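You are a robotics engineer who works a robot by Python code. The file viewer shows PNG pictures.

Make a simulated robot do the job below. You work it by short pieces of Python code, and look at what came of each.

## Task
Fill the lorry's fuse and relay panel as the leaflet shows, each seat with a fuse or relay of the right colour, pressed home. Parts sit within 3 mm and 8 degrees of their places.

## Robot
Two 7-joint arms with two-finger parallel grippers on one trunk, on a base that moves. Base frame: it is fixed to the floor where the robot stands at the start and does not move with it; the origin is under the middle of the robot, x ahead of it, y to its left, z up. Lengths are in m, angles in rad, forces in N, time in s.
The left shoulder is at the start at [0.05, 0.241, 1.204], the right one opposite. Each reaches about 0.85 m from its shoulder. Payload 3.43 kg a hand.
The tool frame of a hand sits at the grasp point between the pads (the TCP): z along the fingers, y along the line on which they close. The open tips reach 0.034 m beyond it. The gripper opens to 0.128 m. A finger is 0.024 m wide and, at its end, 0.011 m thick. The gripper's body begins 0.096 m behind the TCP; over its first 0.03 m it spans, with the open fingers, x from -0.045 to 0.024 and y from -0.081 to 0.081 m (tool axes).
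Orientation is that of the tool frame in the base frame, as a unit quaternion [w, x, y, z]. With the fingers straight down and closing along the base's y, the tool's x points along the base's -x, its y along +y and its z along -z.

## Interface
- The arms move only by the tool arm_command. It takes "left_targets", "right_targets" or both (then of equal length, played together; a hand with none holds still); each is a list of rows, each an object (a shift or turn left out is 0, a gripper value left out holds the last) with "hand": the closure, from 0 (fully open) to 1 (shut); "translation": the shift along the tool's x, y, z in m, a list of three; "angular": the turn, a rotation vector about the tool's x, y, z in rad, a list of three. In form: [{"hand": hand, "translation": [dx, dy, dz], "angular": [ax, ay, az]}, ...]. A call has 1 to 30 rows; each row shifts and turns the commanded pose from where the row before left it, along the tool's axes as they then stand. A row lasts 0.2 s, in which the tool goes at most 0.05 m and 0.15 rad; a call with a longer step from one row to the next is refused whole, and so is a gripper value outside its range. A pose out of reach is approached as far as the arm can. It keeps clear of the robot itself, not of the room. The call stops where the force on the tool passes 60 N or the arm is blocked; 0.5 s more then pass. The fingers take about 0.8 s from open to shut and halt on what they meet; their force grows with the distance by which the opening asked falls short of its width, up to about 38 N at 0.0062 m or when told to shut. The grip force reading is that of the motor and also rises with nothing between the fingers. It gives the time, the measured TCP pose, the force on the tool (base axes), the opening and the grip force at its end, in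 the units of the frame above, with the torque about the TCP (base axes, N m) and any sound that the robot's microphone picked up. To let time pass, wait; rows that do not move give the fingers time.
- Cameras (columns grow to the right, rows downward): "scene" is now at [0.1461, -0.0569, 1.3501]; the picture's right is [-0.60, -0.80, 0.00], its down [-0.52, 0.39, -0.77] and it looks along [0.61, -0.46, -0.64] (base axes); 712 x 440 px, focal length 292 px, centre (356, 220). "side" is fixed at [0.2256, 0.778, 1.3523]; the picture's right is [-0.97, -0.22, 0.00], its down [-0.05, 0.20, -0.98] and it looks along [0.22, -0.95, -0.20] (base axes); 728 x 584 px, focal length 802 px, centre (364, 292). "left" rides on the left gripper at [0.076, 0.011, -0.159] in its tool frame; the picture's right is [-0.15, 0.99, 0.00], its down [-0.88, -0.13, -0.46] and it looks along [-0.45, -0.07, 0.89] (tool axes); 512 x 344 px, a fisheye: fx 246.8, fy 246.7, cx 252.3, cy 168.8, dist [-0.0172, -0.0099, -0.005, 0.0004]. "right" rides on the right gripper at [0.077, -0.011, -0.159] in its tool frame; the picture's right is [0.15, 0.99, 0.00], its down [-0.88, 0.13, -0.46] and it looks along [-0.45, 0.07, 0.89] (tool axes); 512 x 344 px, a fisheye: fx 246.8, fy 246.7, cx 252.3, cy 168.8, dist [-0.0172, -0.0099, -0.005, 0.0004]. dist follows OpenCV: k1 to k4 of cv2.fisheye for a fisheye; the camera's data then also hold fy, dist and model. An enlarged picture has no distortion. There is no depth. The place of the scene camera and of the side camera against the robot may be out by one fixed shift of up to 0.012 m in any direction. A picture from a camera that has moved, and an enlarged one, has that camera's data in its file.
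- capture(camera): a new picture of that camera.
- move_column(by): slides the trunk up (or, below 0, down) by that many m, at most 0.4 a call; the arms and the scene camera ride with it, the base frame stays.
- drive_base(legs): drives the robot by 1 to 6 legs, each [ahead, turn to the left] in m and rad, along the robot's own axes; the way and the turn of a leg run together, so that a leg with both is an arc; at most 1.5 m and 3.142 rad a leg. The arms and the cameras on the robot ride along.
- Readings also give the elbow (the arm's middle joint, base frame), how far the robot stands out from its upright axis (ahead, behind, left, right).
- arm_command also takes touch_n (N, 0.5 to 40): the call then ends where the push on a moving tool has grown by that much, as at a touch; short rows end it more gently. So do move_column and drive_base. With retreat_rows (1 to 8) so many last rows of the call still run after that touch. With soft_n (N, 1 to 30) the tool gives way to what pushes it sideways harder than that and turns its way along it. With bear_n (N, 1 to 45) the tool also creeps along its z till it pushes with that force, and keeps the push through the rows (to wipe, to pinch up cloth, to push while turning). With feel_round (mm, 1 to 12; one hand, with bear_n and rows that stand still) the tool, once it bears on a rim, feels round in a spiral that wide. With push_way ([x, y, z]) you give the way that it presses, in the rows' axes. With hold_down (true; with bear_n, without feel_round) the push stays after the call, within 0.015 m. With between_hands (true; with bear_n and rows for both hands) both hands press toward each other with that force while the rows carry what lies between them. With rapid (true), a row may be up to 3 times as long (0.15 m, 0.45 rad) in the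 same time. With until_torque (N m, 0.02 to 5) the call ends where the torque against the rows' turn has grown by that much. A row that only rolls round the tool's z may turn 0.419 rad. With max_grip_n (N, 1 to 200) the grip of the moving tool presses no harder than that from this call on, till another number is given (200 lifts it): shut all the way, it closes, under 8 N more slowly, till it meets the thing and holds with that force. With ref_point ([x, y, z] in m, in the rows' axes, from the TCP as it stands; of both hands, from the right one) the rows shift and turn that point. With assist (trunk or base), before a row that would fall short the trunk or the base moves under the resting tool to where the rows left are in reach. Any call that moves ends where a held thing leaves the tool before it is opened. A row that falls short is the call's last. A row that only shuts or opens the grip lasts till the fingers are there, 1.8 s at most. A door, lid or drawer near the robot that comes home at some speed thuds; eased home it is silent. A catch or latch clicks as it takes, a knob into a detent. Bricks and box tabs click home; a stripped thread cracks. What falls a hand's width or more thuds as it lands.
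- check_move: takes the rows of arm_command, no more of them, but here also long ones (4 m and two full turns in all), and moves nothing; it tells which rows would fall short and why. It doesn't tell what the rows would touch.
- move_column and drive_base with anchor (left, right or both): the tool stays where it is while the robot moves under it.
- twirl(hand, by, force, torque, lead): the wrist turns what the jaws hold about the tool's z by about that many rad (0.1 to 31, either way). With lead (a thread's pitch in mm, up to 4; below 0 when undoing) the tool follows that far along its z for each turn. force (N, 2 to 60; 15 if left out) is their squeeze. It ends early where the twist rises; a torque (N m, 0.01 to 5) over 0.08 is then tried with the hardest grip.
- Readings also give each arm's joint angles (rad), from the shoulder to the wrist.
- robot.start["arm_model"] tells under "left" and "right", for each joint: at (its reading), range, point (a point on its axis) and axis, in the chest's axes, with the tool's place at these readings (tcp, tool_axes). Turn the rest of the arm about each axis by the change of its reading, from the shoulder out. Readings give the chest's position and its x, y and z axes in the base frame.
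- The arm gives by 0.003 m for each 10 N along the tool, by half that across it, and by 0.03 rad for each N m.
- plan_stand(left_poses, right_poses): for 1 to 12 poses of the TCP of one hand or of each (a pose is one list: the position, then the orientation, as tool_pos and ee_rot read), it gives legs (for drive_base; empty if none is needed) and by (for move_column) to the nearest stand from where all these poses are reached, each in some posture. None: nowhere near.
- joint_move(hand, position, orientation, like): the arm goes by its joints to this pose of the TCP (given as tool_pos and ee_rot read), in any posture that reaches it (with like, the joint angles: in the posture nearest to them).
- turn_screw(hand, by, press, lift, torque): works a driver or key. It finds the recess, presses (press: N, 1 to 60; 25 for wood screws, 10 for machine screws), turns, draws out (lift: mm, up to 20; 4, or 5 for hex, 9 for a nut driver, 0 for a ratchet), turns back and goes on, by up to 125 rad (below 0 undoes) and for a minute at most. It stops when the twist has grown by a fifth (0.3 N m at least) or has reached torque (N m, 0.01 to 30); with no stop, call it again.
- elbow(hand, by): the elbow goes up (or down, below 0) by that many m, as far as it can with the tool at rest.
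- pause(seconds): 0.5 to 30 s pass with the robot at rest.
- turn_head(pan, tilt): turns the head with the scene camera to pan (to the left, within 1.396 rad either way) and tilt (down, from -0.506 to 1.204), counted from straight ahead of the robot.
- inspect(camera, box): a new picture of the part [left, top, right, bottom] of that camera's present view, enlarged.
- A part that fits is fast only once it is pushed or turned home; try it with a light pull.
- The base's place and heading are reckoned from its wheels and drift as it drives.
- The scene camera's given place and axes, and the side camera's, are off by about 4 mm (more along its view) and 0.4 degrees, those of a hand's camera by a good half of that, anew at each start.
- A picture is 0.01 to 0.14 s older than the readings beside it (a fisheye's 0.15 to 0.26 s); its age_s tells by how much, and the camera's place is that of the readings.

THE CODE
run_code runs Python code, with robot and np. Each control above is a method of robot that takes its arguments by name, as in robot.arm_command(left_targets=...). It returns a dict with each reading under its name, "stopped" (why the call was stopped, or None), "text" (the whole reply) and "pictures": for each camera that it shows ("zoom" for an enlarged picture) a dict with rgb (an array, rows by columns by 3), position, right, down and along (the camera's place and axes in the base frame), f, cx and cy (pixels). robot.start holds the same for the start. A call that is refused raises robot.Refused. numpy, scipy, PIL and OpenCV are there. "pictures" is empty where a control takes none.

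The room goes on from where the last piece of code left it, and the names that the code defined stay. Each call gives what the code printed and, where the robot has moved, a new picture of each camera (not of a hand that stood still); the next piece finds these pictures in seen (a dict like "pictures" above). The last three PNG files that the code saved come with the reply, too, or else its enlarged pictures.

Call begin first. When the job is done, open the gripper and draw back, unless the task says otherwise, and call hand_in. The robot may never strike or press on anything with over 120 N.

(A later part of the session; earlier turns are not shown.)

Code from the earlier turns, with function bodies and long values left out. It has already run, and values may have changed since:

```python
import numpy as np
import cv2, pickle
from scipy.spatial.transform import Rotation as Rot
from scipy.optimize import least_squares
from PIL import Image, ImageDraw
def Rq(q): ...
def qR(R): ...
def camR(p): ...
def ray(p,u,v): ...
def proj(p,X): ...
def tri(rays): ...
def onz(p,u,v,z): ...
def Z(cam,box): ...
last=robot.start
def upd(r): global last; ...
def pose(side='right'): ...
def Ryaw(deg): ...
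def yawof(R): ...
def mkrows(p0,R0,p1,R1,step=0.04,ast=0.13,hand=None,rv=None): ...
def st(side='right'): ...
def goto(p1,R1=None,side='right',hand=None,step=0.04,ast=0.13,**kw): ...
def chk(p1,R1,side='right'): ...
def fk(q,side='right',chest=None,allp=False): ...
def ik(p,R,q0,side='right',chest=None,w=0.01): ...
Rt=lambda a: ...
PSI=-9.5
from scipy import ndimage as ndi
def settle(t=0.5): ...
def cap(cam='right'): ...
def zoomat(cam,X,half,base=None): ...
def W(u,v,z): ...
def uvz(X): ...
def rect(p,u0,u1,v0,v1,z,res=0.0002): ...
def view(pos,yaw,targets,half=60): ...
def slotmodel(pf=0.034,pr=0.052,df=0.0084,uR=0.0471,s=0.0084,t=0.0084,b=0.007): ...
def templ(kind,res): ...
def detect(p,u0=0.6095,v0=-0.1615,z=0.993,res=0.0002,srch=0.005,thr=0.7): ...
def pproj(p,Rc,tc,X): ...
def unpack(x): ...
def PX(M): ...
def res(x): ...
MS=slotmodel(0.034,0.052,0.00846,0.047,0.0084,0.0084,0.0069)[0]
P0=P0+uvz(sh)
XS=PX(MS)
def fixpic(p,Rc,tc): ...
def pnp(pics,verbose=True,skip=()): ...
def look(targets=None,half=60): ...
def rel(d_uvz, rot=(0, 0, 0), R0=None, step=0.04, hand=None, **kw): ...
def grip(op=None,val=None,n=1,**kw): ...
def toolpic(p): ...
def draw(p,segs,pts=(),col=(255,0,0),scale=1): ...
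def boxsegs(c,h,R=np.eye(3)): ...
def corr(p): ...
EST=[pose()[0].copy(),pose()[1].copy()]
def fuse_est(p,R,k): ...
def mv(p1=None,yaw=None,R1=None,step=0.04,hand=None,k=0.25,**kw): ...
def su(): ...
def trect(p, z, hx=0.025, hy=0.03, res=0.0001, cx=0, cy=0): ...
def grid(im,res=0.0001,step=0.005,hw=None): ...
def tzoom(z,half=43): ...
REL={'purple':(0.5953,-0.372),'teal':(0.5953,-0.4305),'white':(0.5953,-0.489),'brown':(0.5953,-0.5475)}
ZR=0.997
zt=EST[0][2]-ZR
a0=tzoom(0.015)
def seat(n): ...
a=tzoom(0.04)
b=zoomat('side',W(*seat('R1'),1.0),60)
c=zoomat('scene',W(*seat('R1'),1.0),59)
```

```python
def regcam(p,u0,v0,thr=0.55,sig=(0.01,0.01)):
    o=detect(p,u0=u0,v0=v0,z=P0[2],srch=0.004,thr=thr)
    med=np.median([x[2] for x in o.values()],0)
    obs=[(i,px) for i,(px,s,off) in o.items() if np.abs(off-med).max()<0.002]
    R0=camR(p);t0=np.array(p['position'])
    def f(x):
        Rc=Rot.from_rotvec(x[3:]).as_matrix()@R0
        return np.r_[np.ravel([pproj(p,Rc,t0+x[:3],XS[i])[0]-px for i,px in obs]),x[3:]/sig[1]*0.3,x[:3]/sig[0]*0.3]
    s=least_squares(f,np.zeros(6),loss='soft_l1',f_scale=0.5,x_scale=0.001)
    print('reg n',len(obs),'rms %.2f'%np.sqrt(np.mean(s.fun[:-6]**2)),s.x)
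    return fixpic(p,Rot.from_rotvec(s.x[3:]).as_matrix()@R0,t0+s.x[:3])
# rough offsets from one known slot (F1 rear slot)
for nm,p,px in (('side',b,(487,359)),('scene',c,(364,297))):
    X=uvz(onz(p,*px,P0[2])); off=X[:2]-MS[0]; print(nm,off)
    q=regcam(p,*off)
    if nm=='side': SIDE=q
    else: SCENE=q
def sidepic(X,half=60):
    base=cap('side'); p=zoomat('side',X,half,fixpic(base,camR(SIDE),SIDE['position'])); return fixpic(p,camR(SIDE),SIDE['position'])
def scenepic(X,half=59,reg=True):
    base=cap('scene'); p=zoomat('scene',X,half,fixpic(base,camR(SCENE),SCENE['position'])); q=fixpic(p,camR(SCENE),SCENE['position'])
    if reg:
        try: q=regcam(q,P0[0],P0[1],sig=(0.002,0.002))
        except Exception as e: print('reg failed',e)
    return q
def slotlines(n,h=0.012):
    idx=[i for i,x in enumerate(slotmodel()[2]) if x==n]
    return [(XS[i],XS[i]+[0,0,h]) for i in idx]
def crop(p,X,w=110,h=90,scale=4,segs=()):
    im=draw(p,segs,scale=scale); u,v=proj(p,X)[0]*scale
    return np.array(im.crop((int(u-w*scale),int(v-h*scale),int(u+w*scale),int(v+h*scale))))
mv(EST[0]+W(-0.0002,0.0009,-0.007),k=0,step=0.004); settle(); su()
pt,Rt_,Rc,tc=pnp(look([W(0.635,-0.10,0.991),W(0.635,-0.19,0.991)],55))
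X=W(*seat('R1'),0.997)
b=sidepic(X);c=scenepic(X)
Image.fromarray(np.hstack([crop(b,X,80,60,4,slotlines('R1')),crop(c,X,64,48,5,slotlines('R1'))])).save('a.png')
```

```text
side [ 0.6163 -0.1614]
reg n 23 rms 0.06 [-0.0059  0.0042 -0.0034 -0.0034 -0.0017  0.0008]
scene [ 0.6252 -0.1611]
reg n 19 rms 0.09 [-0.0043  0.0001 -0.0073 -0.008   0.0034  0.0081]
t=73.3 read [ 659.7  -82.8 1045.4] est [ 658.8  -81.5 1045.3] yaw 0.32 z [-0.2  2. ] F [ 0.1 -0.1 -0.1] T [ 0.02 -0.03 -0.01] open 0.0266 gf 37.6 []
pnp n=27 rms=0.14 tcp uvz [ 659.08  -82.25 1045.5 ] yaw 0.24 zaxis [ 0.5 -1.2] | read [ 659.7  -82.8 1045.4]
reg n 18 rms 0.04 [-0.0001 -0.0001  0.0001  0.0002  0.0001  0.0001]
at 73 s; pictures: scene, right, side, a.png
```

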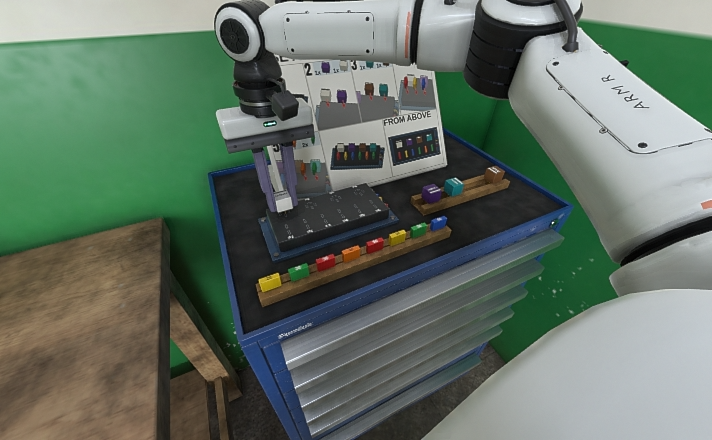

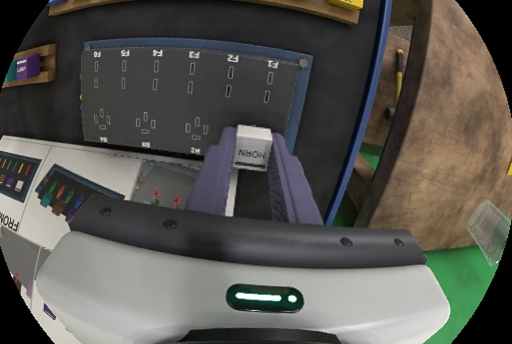

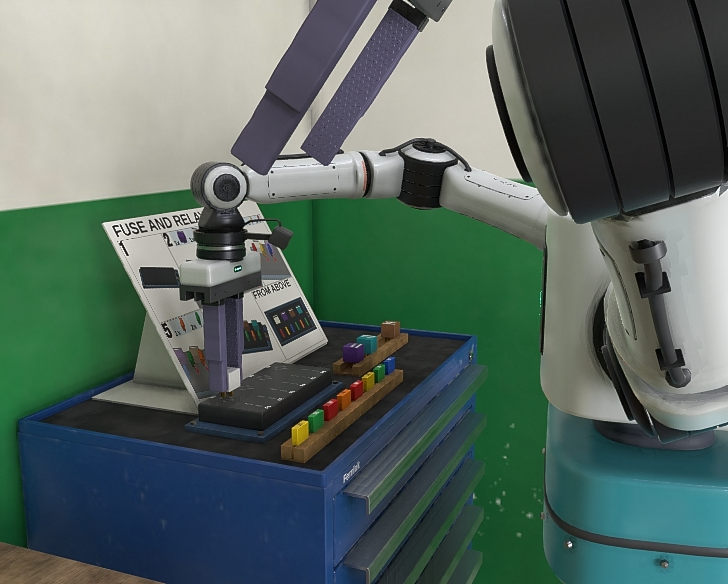

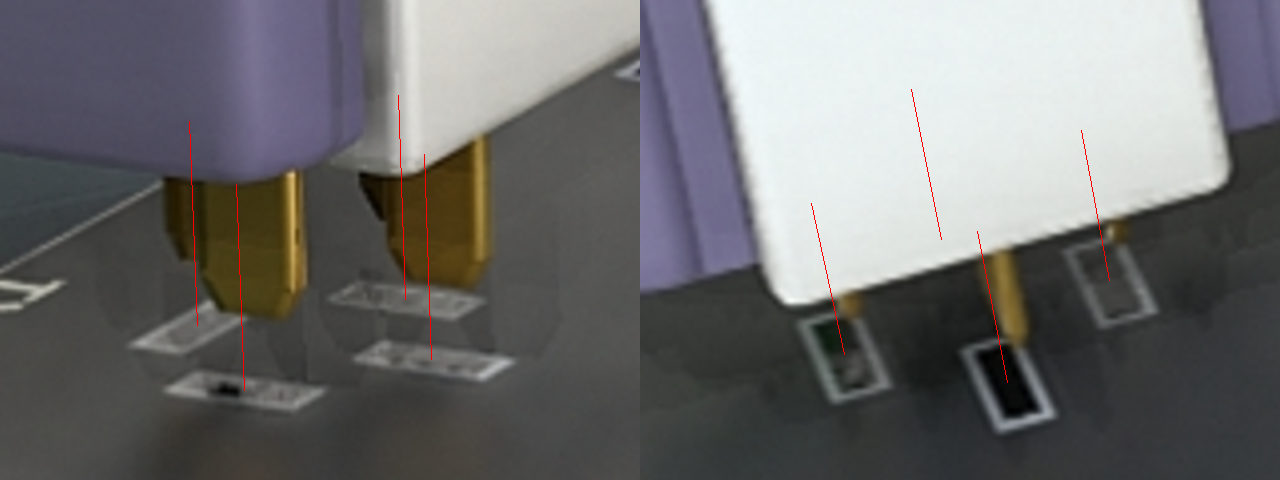

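```python
def uncrop(p,X,w,h,scale,x,y):
    u,v=proj(p,X)[0]*scale
    return ((int(u-w*scale)+x+0.5)/scale-0.5,(int(v-h*scale)+y+0.5)/scale-0.5)
idx=[i for i,x in enumerate(slotmodel()[2]) if x=='R1']
for nm,i,sp,cp in (('front',idx[3],(445,288),(1018-640,345)),('left',idx[0],(255,317),(853-640,317))):
    Y,e=tri([ray(b,*uncrop(b,X,80,60,4,*sp)),ray(c,*uncrop(c,X,64,48,5,*cp))])
    print(nm,(uvz(Y-XS[i])*1000).round(2),np.round(e,5),'in tool',(Rt_.T@(Y-pt)*1000).round(2))
a=tzoom(0.03)
segs=boxsegs([0.0001,-0.00025,0.0153+0.0125],np.array([0.014,0.014,0.0125]))
draw(toolpic(a),segs,scale=2).save('a.png')
ps=[(pt+Rt_@x,pt+Rt_@y) for x,y in segs]
Image.fromarray(np.hstack([crop(b,X+[0,0,0.018],120,130,3,ps),crop(c,X+[0,0,0.018],120,130,3,ps)])).save('b.png')
```

```text
front [-0.74 -0.87  3.71] [0.0004 0.0004] in tool [ 7.81 -0.78 50.79]
left [-0.63 -0.83  3.71] [0.0004 0.0004] in tool [ 0.76  7.64 50.78]
at 73 s; pictures: a.png, b.png
```

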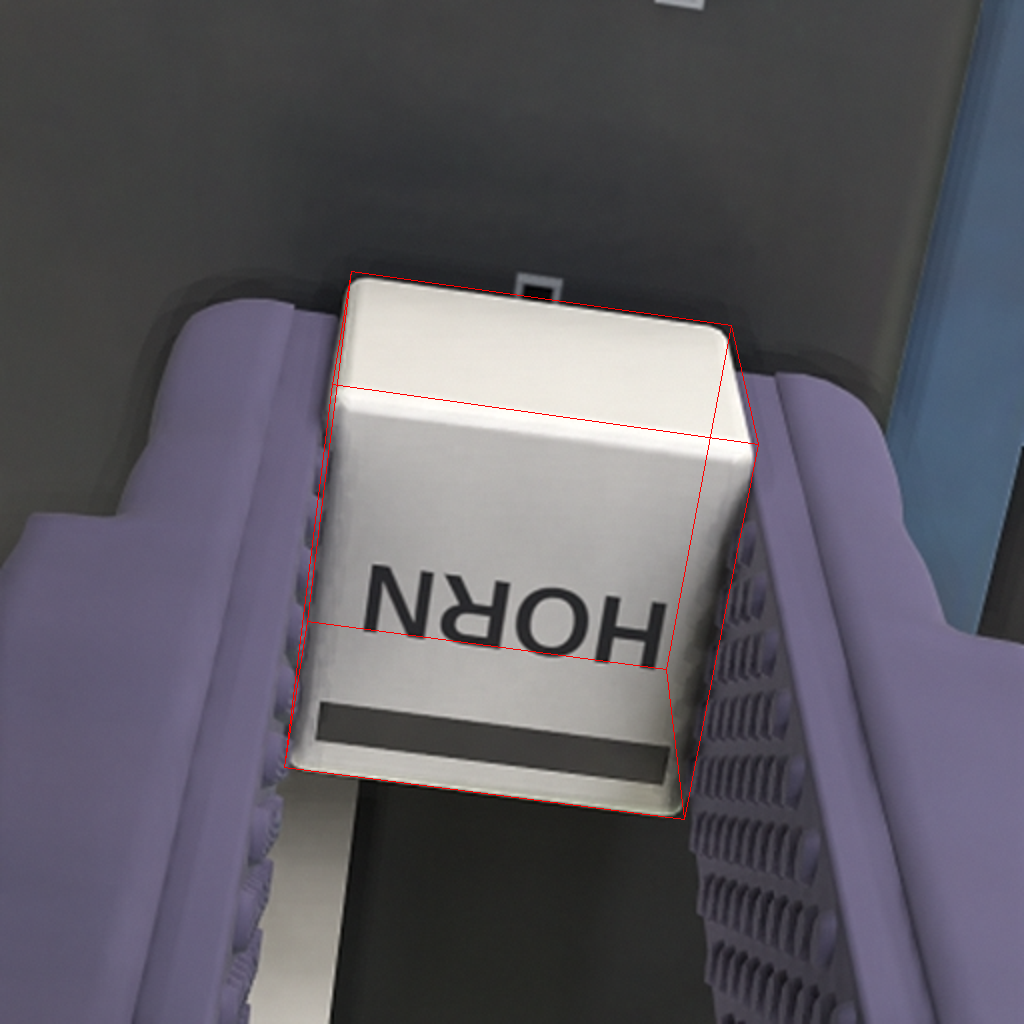

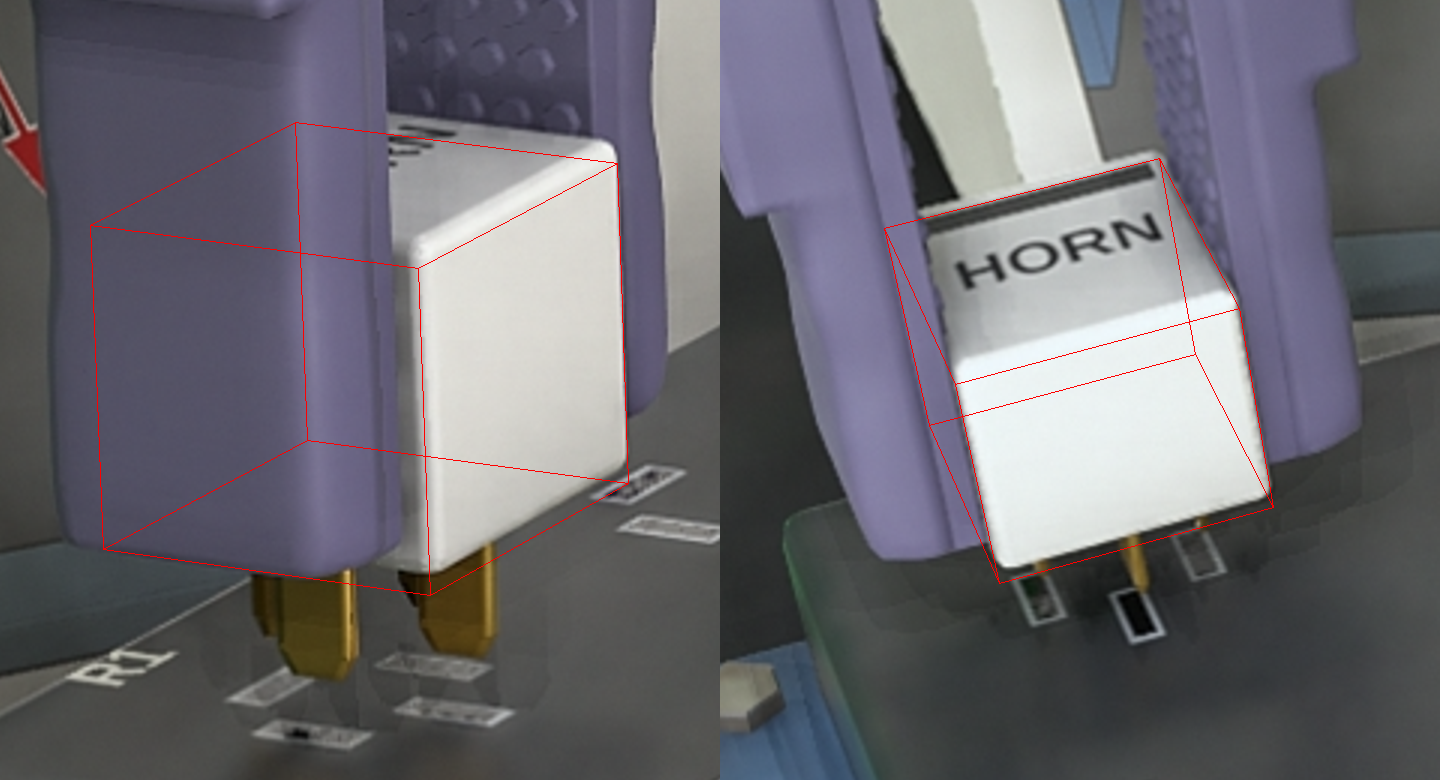

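```python
def lk(n):
    v=seat(n)[1]
    vs=[v-0.015,v-0.09] if v>-0.13 else ([v+0.015,v+0.09] if v<-0.19 else [v+0.04,v-0.04])
    return look([W(0.625,x,0.991) for x in vs],55)
def servo(n,off,z,tol=0.00025,it=5,dyaw=0,skip=()):
    # bring the held part's tip centre (off, in tool frame) over seat n, tips z above the panel
    tgt=W(*seat(n),P0[2]+z)
    for i in range(it):
        pt,Rt_,Rc,tc=pnp(lk(n),False,skip)
        tip=pt+Rt_@off; e=tgt-tip; Rw=Ryaw(PSI+dyaw); w=Rot.from_matrix(Rw@Rt_.T).as_rotvec()
        print(' err uvz',(uvz(e)*1000).round(2),'rot',(uvz(w)*1000).round(1))
        if np.abs(uvz(e)[:2]).max()<tol and abs(e[2])<0.001 and np.abs(w).max()<0.006: break
        if i==it-1: break
        if np.abs(w).max()<0.004: w=w*0
        g=1.0 if i==0 else 0.8
        Rn=Rot.from_rotvec(w*g).as_matrix()@EST[1]
        mv(EST[0]+e*g-(Rn-EST[1])@off,R1=Rn,k=0,step=0.005); settle()
    return pt,Rt_
OFF=np.array([0.0008,-0.0006,0.0508])
pt,Rt_=servo('R1',OFF,0.002); su()
b=sidepic(X);c=scenepic(X)
Image.fromarray(np.hstack([crop(b,X,80,60,4,slotlines('R1')),crop(c,X,64,48,5,slotlines('R1'))])).save('a.png')
```

```text
err uvz [ 0.65  0.71 -1.76] rot [ 0.7 -0.7 -3.6]
 err uvz [ 0.13 -0.33  0.05] rot [ 0.8 -0.1 -3.9]
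 err uvz [ 0.08 -0.41 -0.07] rot [ 0.9  0.6 -4.1]
 err uvz [-0.82  0.04  0.07] rot [ 0.7 -0.3  4.8]
 err uvz [ 0.5   0.45 -0.1 ] rot [-0.3  0.5  4.7]
t=77.1 read [ 658.4  -82.2 1045.6] est [ 659.   -81.4 1043.6] yaw -0.37 z [1.8 2.2] F [-0.5 -0.1 -0.7] T [-0.03 -0.    0.01] open 0.0266 gf 37.2 []
reg n 18 rms 0.61 [-0.0006 -0.0004  0.0003  0.0011 -0.0006  0.0004]
at 77 s; pictures: scene, side, a.png
```

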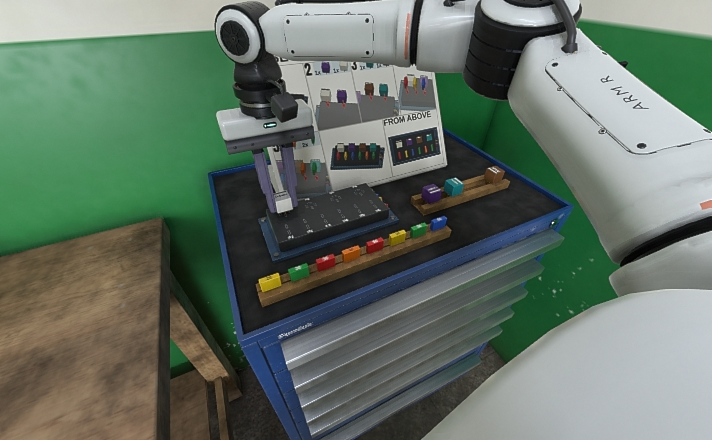

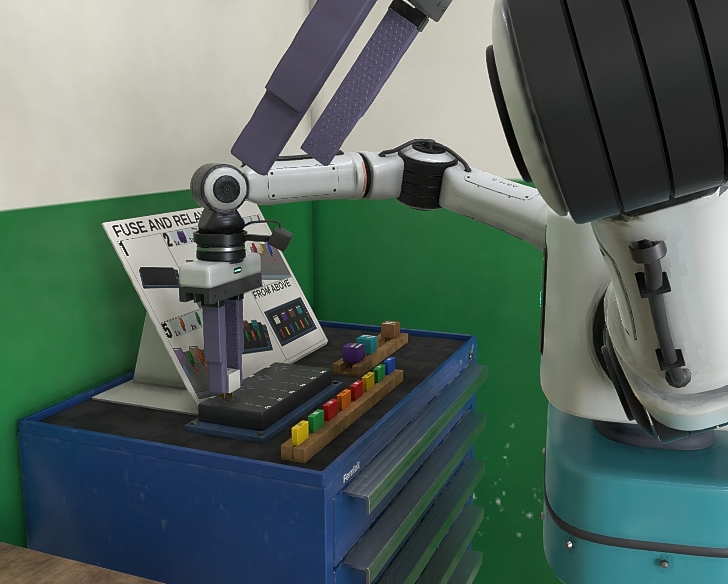

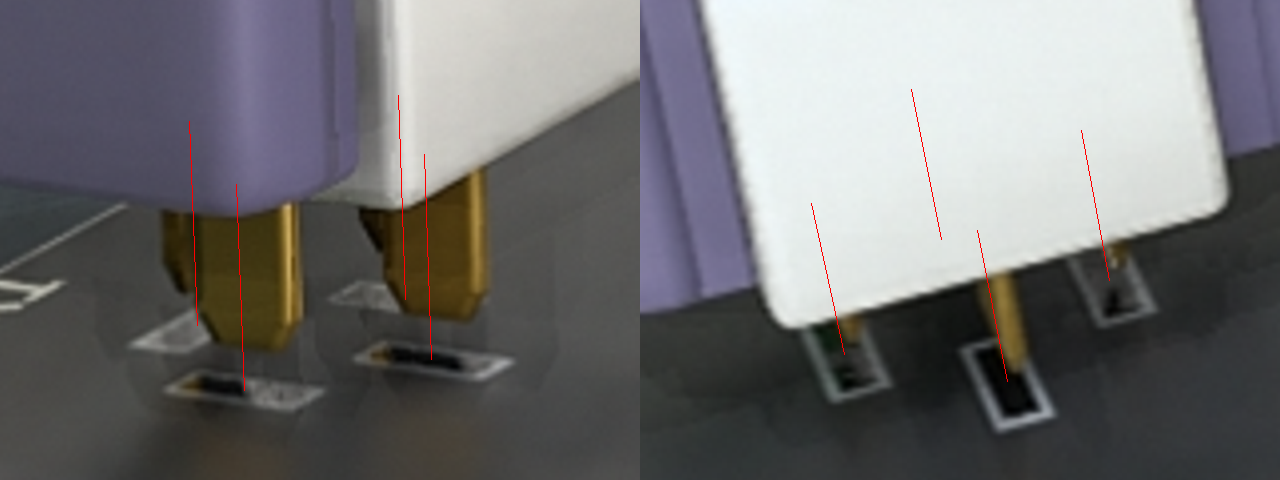

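```python
def tipstate(n,off,skip=()):
    pt,Rt_,Rc,tc=pnp(lk(n),False,skip); tip=pt+Rt_@off
    e=uvz(tip-W(*seat(n),P0[2])); print(' tip rel seat',(e*1000).round(2),'yaw %.2f'%(yawof(Rt_)-PSI),'z',(uvz(Rt_[:,2])*1000).round(1)[:2]); return e
mv(EST[0]+W(0.0004,0.0004,-0.0005),k=0); settle(); tipstate('R1',OFF)
r=mv(EST[0]+[0,0,-0.0055],k=0,step=0.001,touch_n=4); print(r['text']); settle(); su(); tipstate('R1',OFF)
b=sidepic(X);c=scenepic(X)
Image.fromarray(np.hstack([crop(b,X,80,60,4,slotlines('R1')),crop(c,X,64,48,5,slotlines('R1'))])).save('a.png')
```

```text
tip rel seat [-0.53 -0.4   2.04] yaw -0.28 z [-0.3  0.3]
clock: 79.4
left_tool_pos: [0.3764, 0.2611, 1.3601]
left_ee_rot: [0.299, 0.001, 0.954, 0.0]
left_wrist_force: [-0.5, -0.1, -0.2]
left_ft_torque: [0.02, -0.01, -0.01]
left_opening: 0.1279
left_gripper_force: 0.2
left_joint angles: [2.738, 1.018, -1.47, 1.977, -1.04, 1.962, -2.058]
left_elbow: [0.1936, 0.4947, 1.3688]
right_tool_pos: [0.6378, -0.1893, 1.039]
right_ee_rot: [0.002, 0.086, 0.996, 0.001]
right_wrist_force: [0.0, 0.5, 1.2]
right_ft_torque: [0.04, 0.0, 0.01]
right_opening: 0.0266
right_gripper_force: 37.5
right_joint angles: [1.885, 0.487, -1.88, 1.246, 1.883, -1.513, 0.878]
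right_elbow: [0.399, -0.3716, 1.2855]
right joints allow a turn about the tool's z of: [2.269, -3.84]
trunk travel left (down, up): [-0.376, 0.026]
robot x, y, heading: [0.0761, -0.001, -0.002]
stands out: [0.609, 0.28, 0.558, 0.441]
chest position: [0.0752, -0.0003, 1.2047]
chest axes: [[1.0, -0.0011, 0.0001], [0.0011, 1.0, 0.0], [-0.0001, 0.0, 1.0]]
head pan, tilt: [-0.621, 0.721]
t=79.9 read [ 660.3  -81.4 1038.9] est [ 659.4  -81.  1037.6] yaw -0.37 z [3.8 2.3] F [ 0.4 -0.5  2. ] T [ 0.03 -0.01 -0.01] open 0.0266 gf 37.5 []
 tip rel seat [-0.29 -0.04 -2.78] yaw -0.27 z [ 1.1 -0.3]
reg n 16 rms 0.05 [-0.0003 -0.0001  0.0002  0.0003 -0.0001  0.0002]
at 80 s; pictures: scene, right, side, a.png
```

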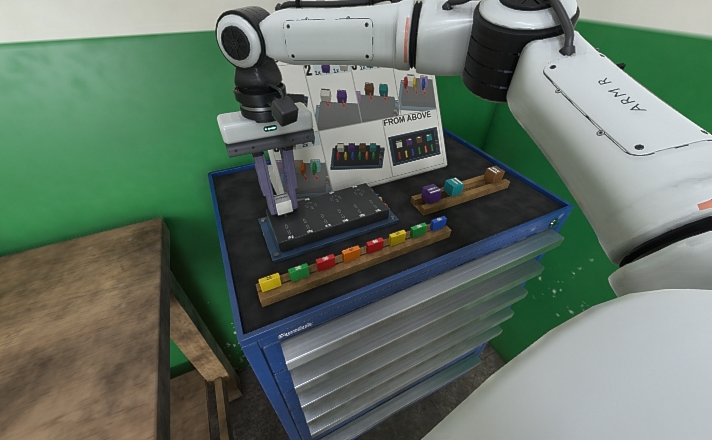

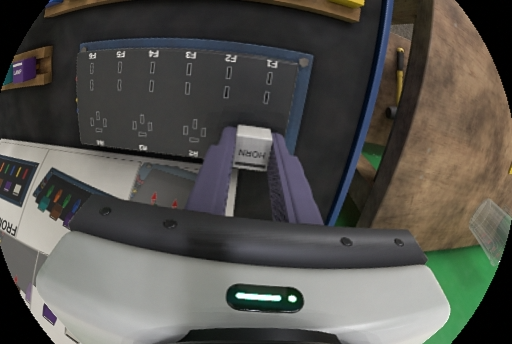

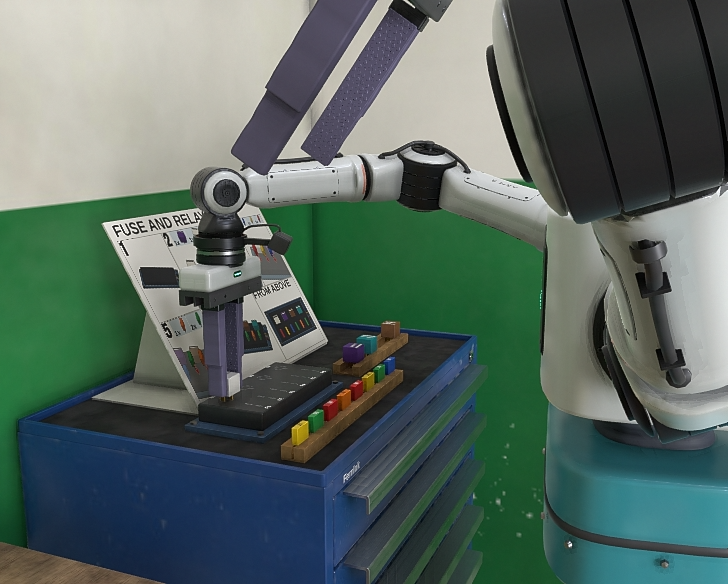

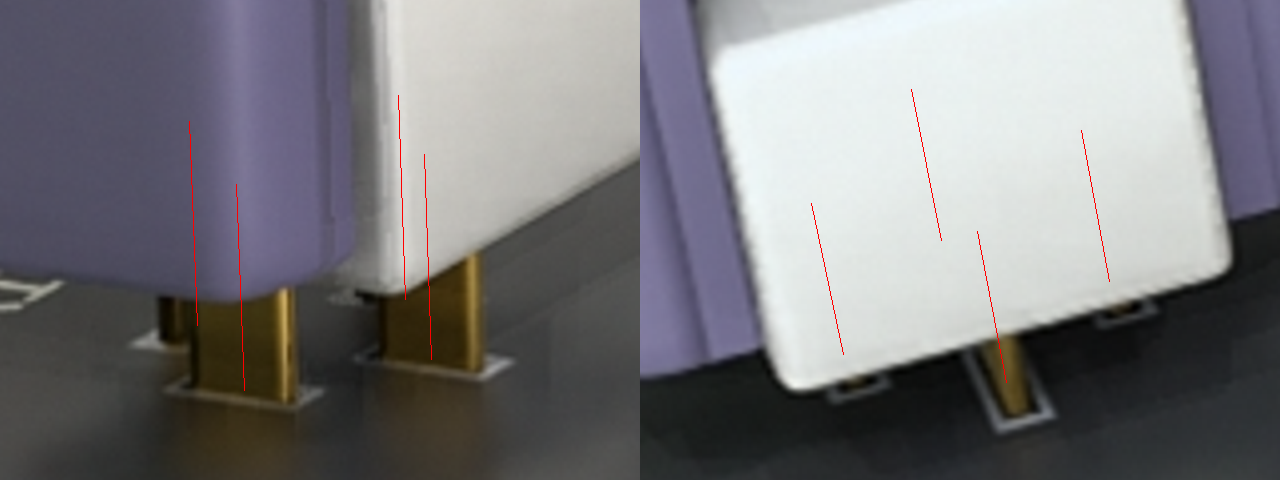

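```python
for i in range(5):
    r=mv(EST[0]+[0,0,-0.003],k=0,step=0.001); t=r['text']; settle(); su(); e=tipstate('R1',OFF)
    print([l for l in t.split('\n') if 'sound' in l or 'click' in l or 'heard' in l])
    if last['right_wrist_force'][2]>25 or e[2]<-0.012: break
b=sidepic(X);c=scenepic(X)
Image.fromarray(np.hstack([crop(b,X+[0,0,0.008],120,110,3),crop(c,X+[0,0,0.008],120,110,3)])).save('a.png')
a=tzoom(0.015); Image.fromarray(grid(trect(a,0.0153,hx=0.0256),hw=(0.014,0.014))).save('b.png')
```

```text
t=81.2 read [ 659.   -81.  1037.2] est [ 659.4  -81.  1034.6] yaw -0.37 z [4.  0.3] F [ 0.1 -0.8  5.7] T [-0.02 -0.    0.02] open 0.0266 gf 37.3 []
 tip rel seat [-0.29 -0.02 -4.29] yaw -0.28 z [ 2.5 -0.8]
[]
t=82.4 read [ 658.4  -81.7 1035.6] est [ 659.4  -81.  1031.6] yaw -0.37 z [4.  0.3] F [-0.5 -1.5  7.2] T [-0.06  0.01 -0.01] open 0.0266 gf 37.6 []
 tip rel seat [-0.3  -0.06 -5.78] yaw -0.28 z [ 3.5 -1.3]
[]
t=83.8 read [ 659.3  -82.8 1035.8] est [ 659.4  -81.  1028.6] yaw -0.37 z [6.  0.5] F [-0.9 -1.  10.8] T [-0.06 -0.   -0.01] open 0.0266 gf 37.9 []
 tip rel seat [-0.29 -0.02 -6.56] yaw -0.33 z [ 4.3 -0.2]
[]
t=85.1 read [ 658.8  -82.1 1034.2] est [ 659.4  -81.  1025.6] yaw -0.37 z [5.8 2.5] F [-0.8 -3.1 14.2] T [-0.09  0.01 -0.01] open 0.0266 gf 37.5 []
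 tip rel seat [-0.28 -0.01 -7.47] yaw -0.35 z [ 5.7 -0.1]
[]
t=86.5 read [ 658.1  -81.9 1030.4] est [ 659.4  -81.  1022.6] yaw -0.37 z [6.  0.5] F [-0.9 -2.1 12. ] T [-0.06  0.01 -0.03] open 0.0266 gf 37.8 []
 tip rel seat [ -0.27  -0.03 -11.53] yaw -0.33 z [4.  0.4]
['heard: snap']
reg n 15 rms 0.04 [-0.0012  0.0002  0.0006 -0.0002 -0.0004  0.0002]
at 87 s; pictures: scene, right, side, a.png, b.png
```

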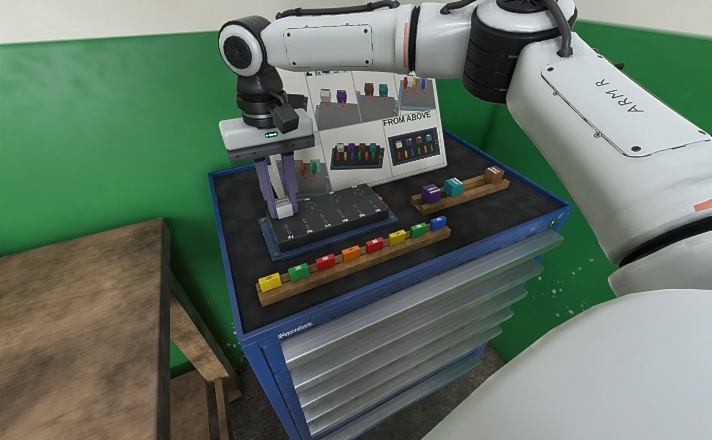

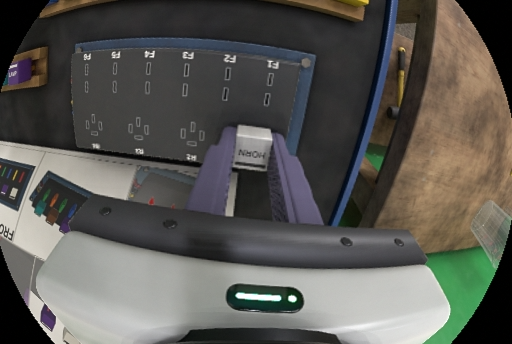

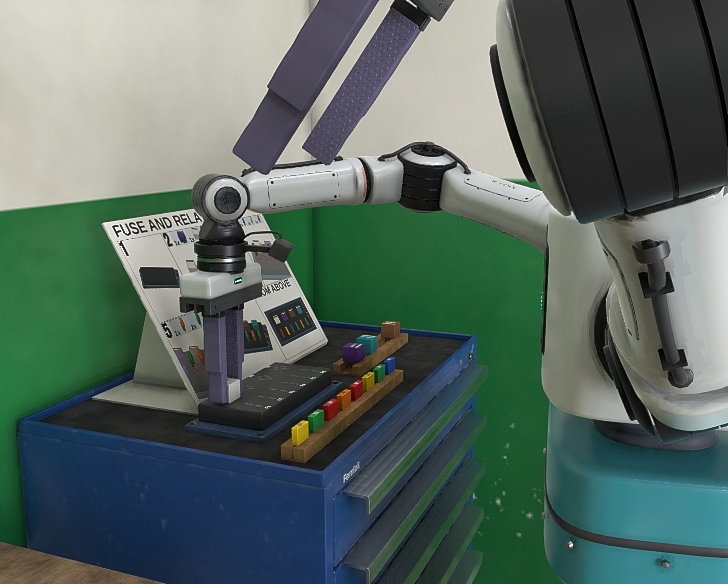

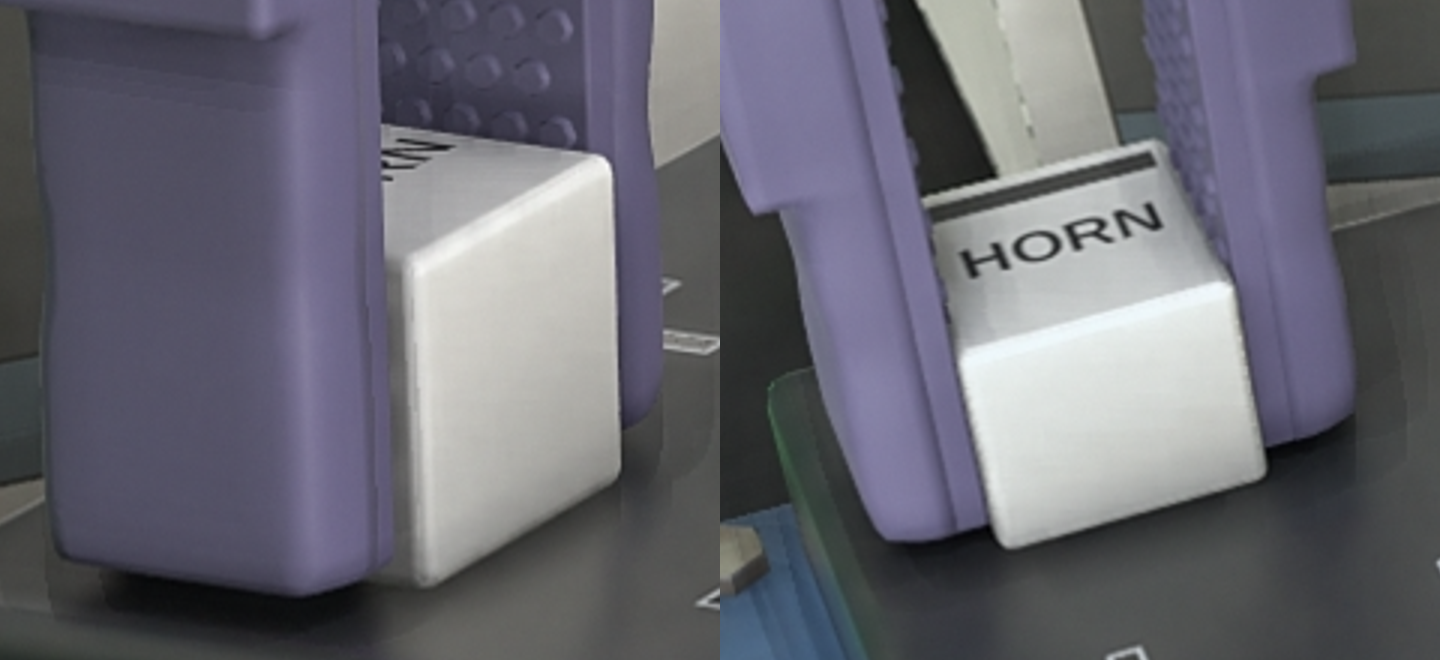

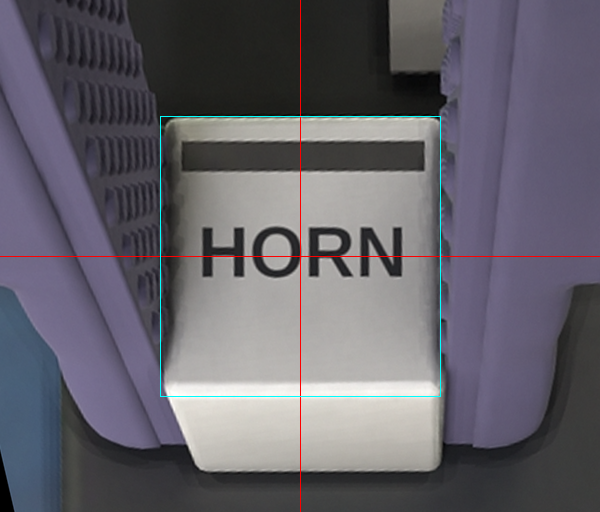

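```python
def heard(r): return [l for l in r['text'].split('\n') if 'heard' in l]
r=mv(EST[0]+[0,0,-0.005],k=0,step=0.001); settle(); su(); e=tipstate('R1',OFF)
r=mv(np.r_[EST[0][:2],P0[2]+OFF[2]-0.0115-0.001],k=0,step=0.003); settle(); su(); e=tipstate('R1',OFF)
grip(0.038); su()
r=mv(EST[0]+[0,0,0.045],step=0.01); settle(); su(); print(heard(r))
b=sidepic(X);c=scenepic(X)
Image.fromarray(np.hstack([crop(b,X+[0,0,0.008],120,110,3,boxsegs(W(*seat('R1'),P0[2]+0.0125),np.array([0.014,0.014,0.0125]),Ryaw(PSI))),crop(c,X+[0,0,0.008],120,110,3)])).save('a.png')
```

```text
t=88.3 read [ 658.2  -82.  1030.4] est [ 659.4  -81.  1017.6] yaw -0.37 z [5.8 2.5] F [-1.7 -3.4 21.1] T [-0.1   0.18  0.02] open 0.0266 gf 37.5 []
 tip rel seat [ -0.27  -0.01 -11.57] yaw -0.35 z [4.2 2.1]
t=89.9 read [ 658.4  -82.  1030.4] est [ 659.4  -81.  1029.3] yaw 0.21 z [-0.2  2. ] F [ 0.2 -0.5 -1.1] T [-0.02  0.02 -0.07] open 0.0266 gf 37.9 []
 tip rel seat [ -0.3   -0.09 -11.75] yaw 0.02 z [0.3 0.7]
t=90.7 read [ 658.4  -82.  1030.6] est [ 659.4  -81.  1029.3] yaw 0.21 z [1.8 2.2] F [ 0.3 -0.4 -0.6] T [-0.    0.01  0.01] open 0.0379 gf 0.2 []
t=92.7 read [ 659.5  -81.7 1075.4] est [ 659.4  -81.1 1074.5] yaw 0.21 z [-0.2  2. ] F [ 0.4 -0.2  0.5] T [ 0.   -0.02  0.03] open 0.0379 gf 0.1 []
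[]
reg n 15 rms 0.04 [-0.0002 -0.      0.0017  0.      0.      0.0001]
at 93 s; pictures: scene, right, side, a.png
```

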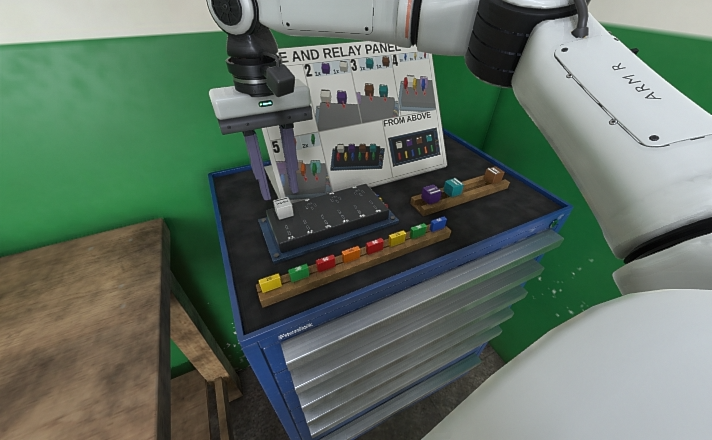

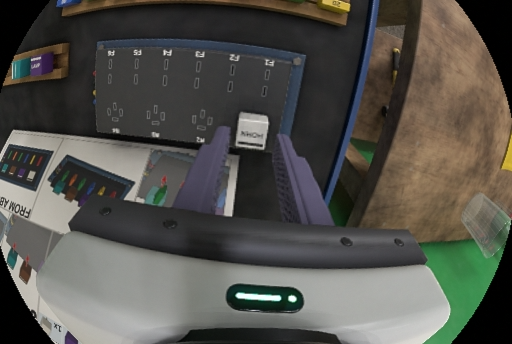

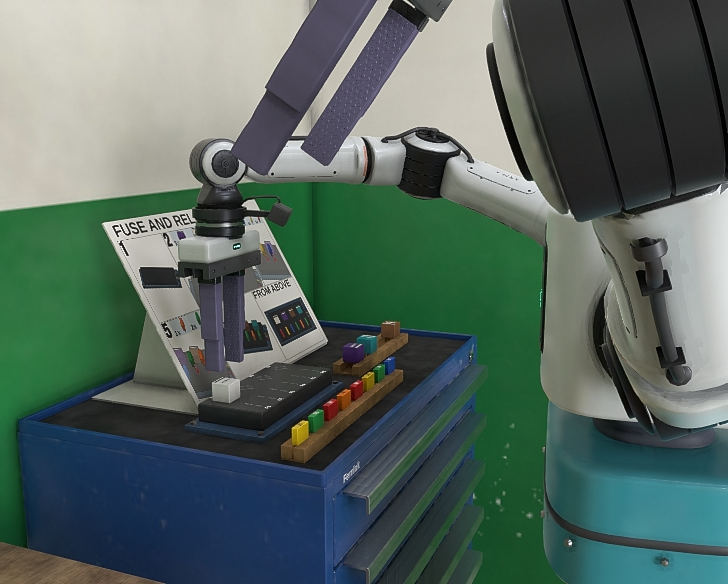

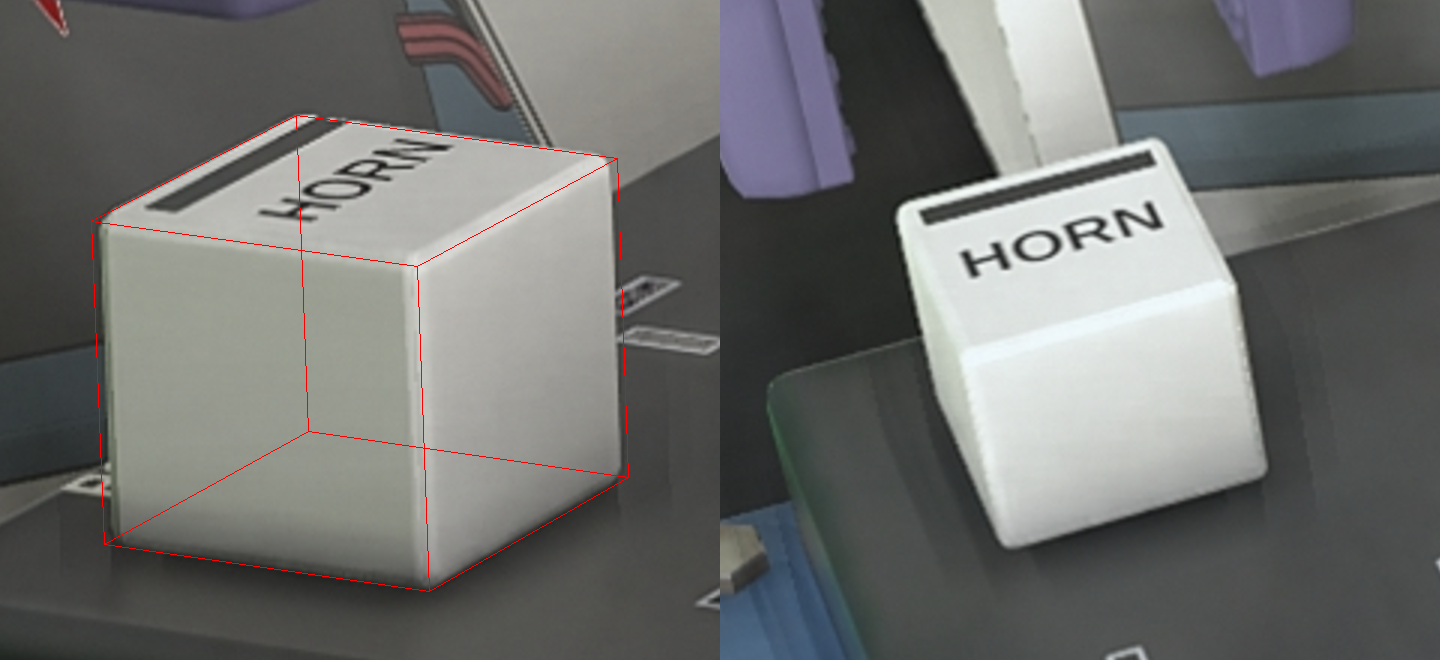

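```python
ZR=0.9985
USED=set(i for i,x in enumerate(slotmodel()[2]) if x=='R1')
mv(W(0.62,-0.25,1.085),yaw=80,hand=1-0.044/0.128); mv(W(*REL['purple'],1.075),yaw=180-1e-3); print(last['right_joint angles'])
mv(W(*REL['purple'],1.042),yaw=180,step=0.02); settle(); su()
def showtop(zt,hw=(0.014,0.014),name='a.png'):
    a=tzoom(zt); Image.fromarray(np.hstack([grid(trect(a,zt,hx=0.0256),hw=hw)[:512],a['rgb']])).save(name); return a
a=showtop(EST[0][2]-ZR)
```

```text
[1.969, 1.234, -1.742, 1.515, 1.688, -1.782, -2.69]
t=99.8 read [ 592.8 -372.1 1043.3] est [ 594.7 -372.1 1042.2] yaw 179.74 z [ 2.2 -1.8] F [-0.3  0.1  1.1] T [-0.01  0.01  0.01] open 0.0439 gf 0.1 []
at 100 s; pictures: scene, right, side, a.png
```

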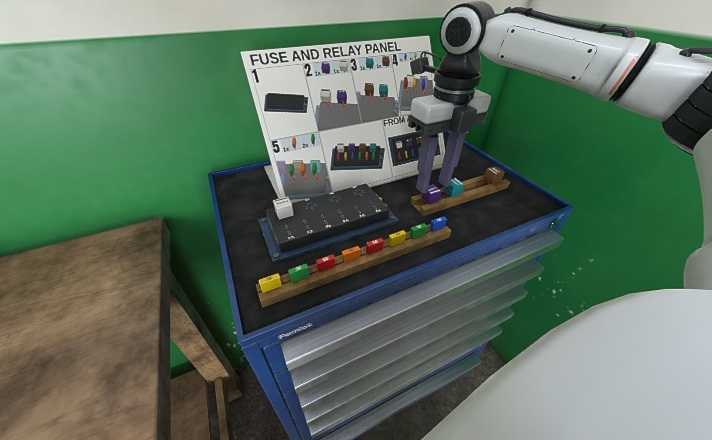

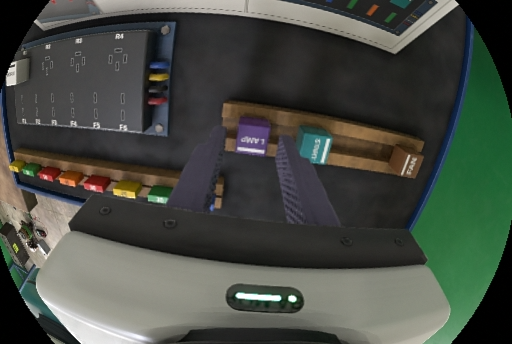

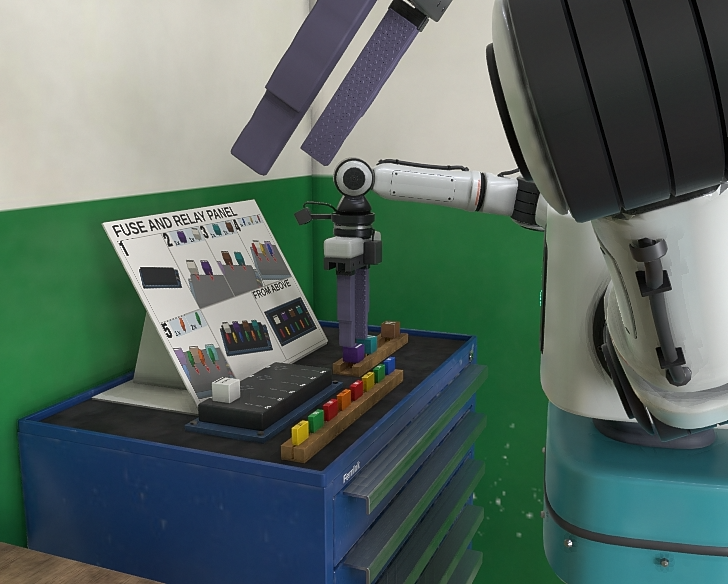

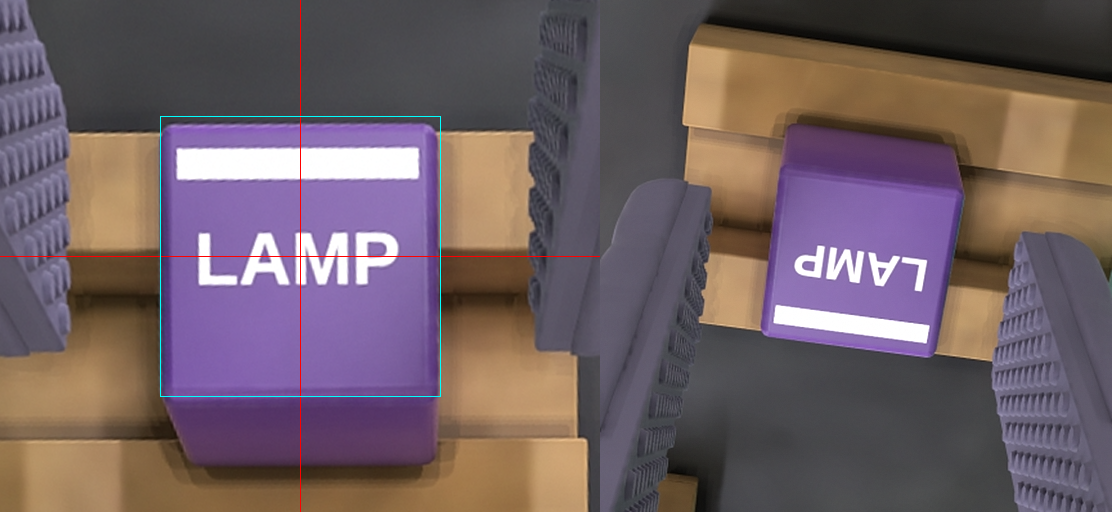

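```python
def stripe(a,zt,dark=False):
    res=0.0001; im=trect(a,zt,hx=0.0256).astype(np.float32); g=im.min(2)
    if dark: g=255-g
    t=np.zeros((46,256),np.float32); t[8:38,8:248]=1; t=cv2.GaussianBlur(t,(0,0),1.2)
    s=cv2.matchTemplate(g,t,cv2.TM_CCOEFF_NORMED); r,c=np.unravel_index(np.argmax(s),s.shape)
    def edges(pr):
        d=np.gradient(ndi.gaussian_filter1d(pr,1.0)); n=len(pr); out=[]
        for sg,sl in ((1,slice(0,n//2)),(-1,slice(n//2,n))):
            dd=np.zeros(n);dd[sl]=np.maximum(sg*d[sl],0); k=np.argmax(dd); i=np.arange(max(k-3,0),min(k+4,n)); out.append((dd[i]*i).sum()/dd[i].sum())
        return np.array(out)
    ec=edges(g[r+14:r+32,c:c+256].mean(0))+c
    e1=edges(g[r:r+46,c+20:c+90].mean(1))+r; e2=edges(g[r:r+46,c+166:c+236].mean(1))+r
    x=-0.0256+(e1.mean()+e2.mean())/2*res; y=0.03-ec.mean()*res
    return np.array([x,y]),(ec[1]-ec[0])*res,np.degrees((e1.mean()-e2.mean())/146),s.max()
print('white in hand',stripe(a0,0.0143,True))
SX=np.array([0.00052,-0.00055])-stripe(a0,0.0143,True)[0]; print(SX)
def relaycentre(zt,dark=False):
    a=tzoom(zt); c,L,ang,s=stripe(a,zt,dark); c=c+SX
    print(' relay in tool',(c*1000).round(2),'len %.2f ang %.2f score %.2f'%(L*1000,ang,s)); return c
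def pickrelay():
    c=relaycentre(EST[0][2]-ZR)
    p=EST[0]+EST[1]@np.r_[c-[0.0,-0.0005],0]; p[2]=1.0125
    r=mv(p,step=0.01,touch_n=5,k=0.2); settle(); su()
    if r['stopped']: return False
    c=relaycentre(EST[0][2]-ZR)
    if np.abs(c-[0,-0.0005]).max()>0.0006: mv(EST[0]+EST[1]@np.r_[c-[0.0,-0.0005],0],k=0); settle(); c=relaycentre(EST[0][2]-ZR)
    zt=EST[0][2]-ZR
    grip(val=1.0,max_grip_n=12); grip(val=1.0,max_grip_n=200); settle(); su()
    mv(EST[0]+[0,0,0.02],step=0.005,touch_n=8); su()
    mv(np.r_[EST[0][:2],1.08],step=0.02); settle(); su()
    return zt
zt=pickrelay(); print(zt); c=relaycentre(zt); a=showtop(zt)
```

```text
white in hand (array([-0.0095, -0.0003]), np.float64(0.024138648944284687), np.float64(0.15382508270923426), np.float32(0.91285884))
[ 0.01   -0.0003]
 relay in tool [0.74 0.02] len 24.18 ang 0.22 score 0.99
t=102.0 read [ 595.4 -371.6 1012.8] est [ 595.4 -372.4 1012.6] yaw 179.74 z [ 2.2 -1.8] F [-0.4  0.5  0. ] T [-0.03 -0.    0.  ] open 0.0439 gf 0.1 []
 relay in tool [-0.34 -0.09] len 24.25 ang 0.23 score 0.98
t=104.6 read [ 595.4 -371.5 1012.9] est [ 595.4 -372.4 1012.6] yaw 179.74 z [ 2.2 -1.8] F [-0.6  0.6  1.5] T [-0.03 -0.    0.03] open 0.0266 gf 37.7 []
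t=106.0 read [ 594.8 -373.1 1032.7] est [ 595.3 -372.6 1032.6] yaw 179.74 z [ 2.2 -1.8] F [-0.3  0.5 -1.3] T [0.01 0.   0.  ] open 0.0266 gf 37.6 []
t=107.5 read [ 594.6 -371.8 1079.8] est [ 595.  -372.4 1080. ] yaw 179.74 z [ 2.2 -1.8] F [ 0.   1.  -0.4] T [0.05 0.02 0.02] open 0.0266 gf 37.7 []
0.01409999999999989
 relay in tool [-0.37 -0.51] len 24.23 ang 0.36 score 0.97
at 107 s; pictures: scene, right, side, a.png
```

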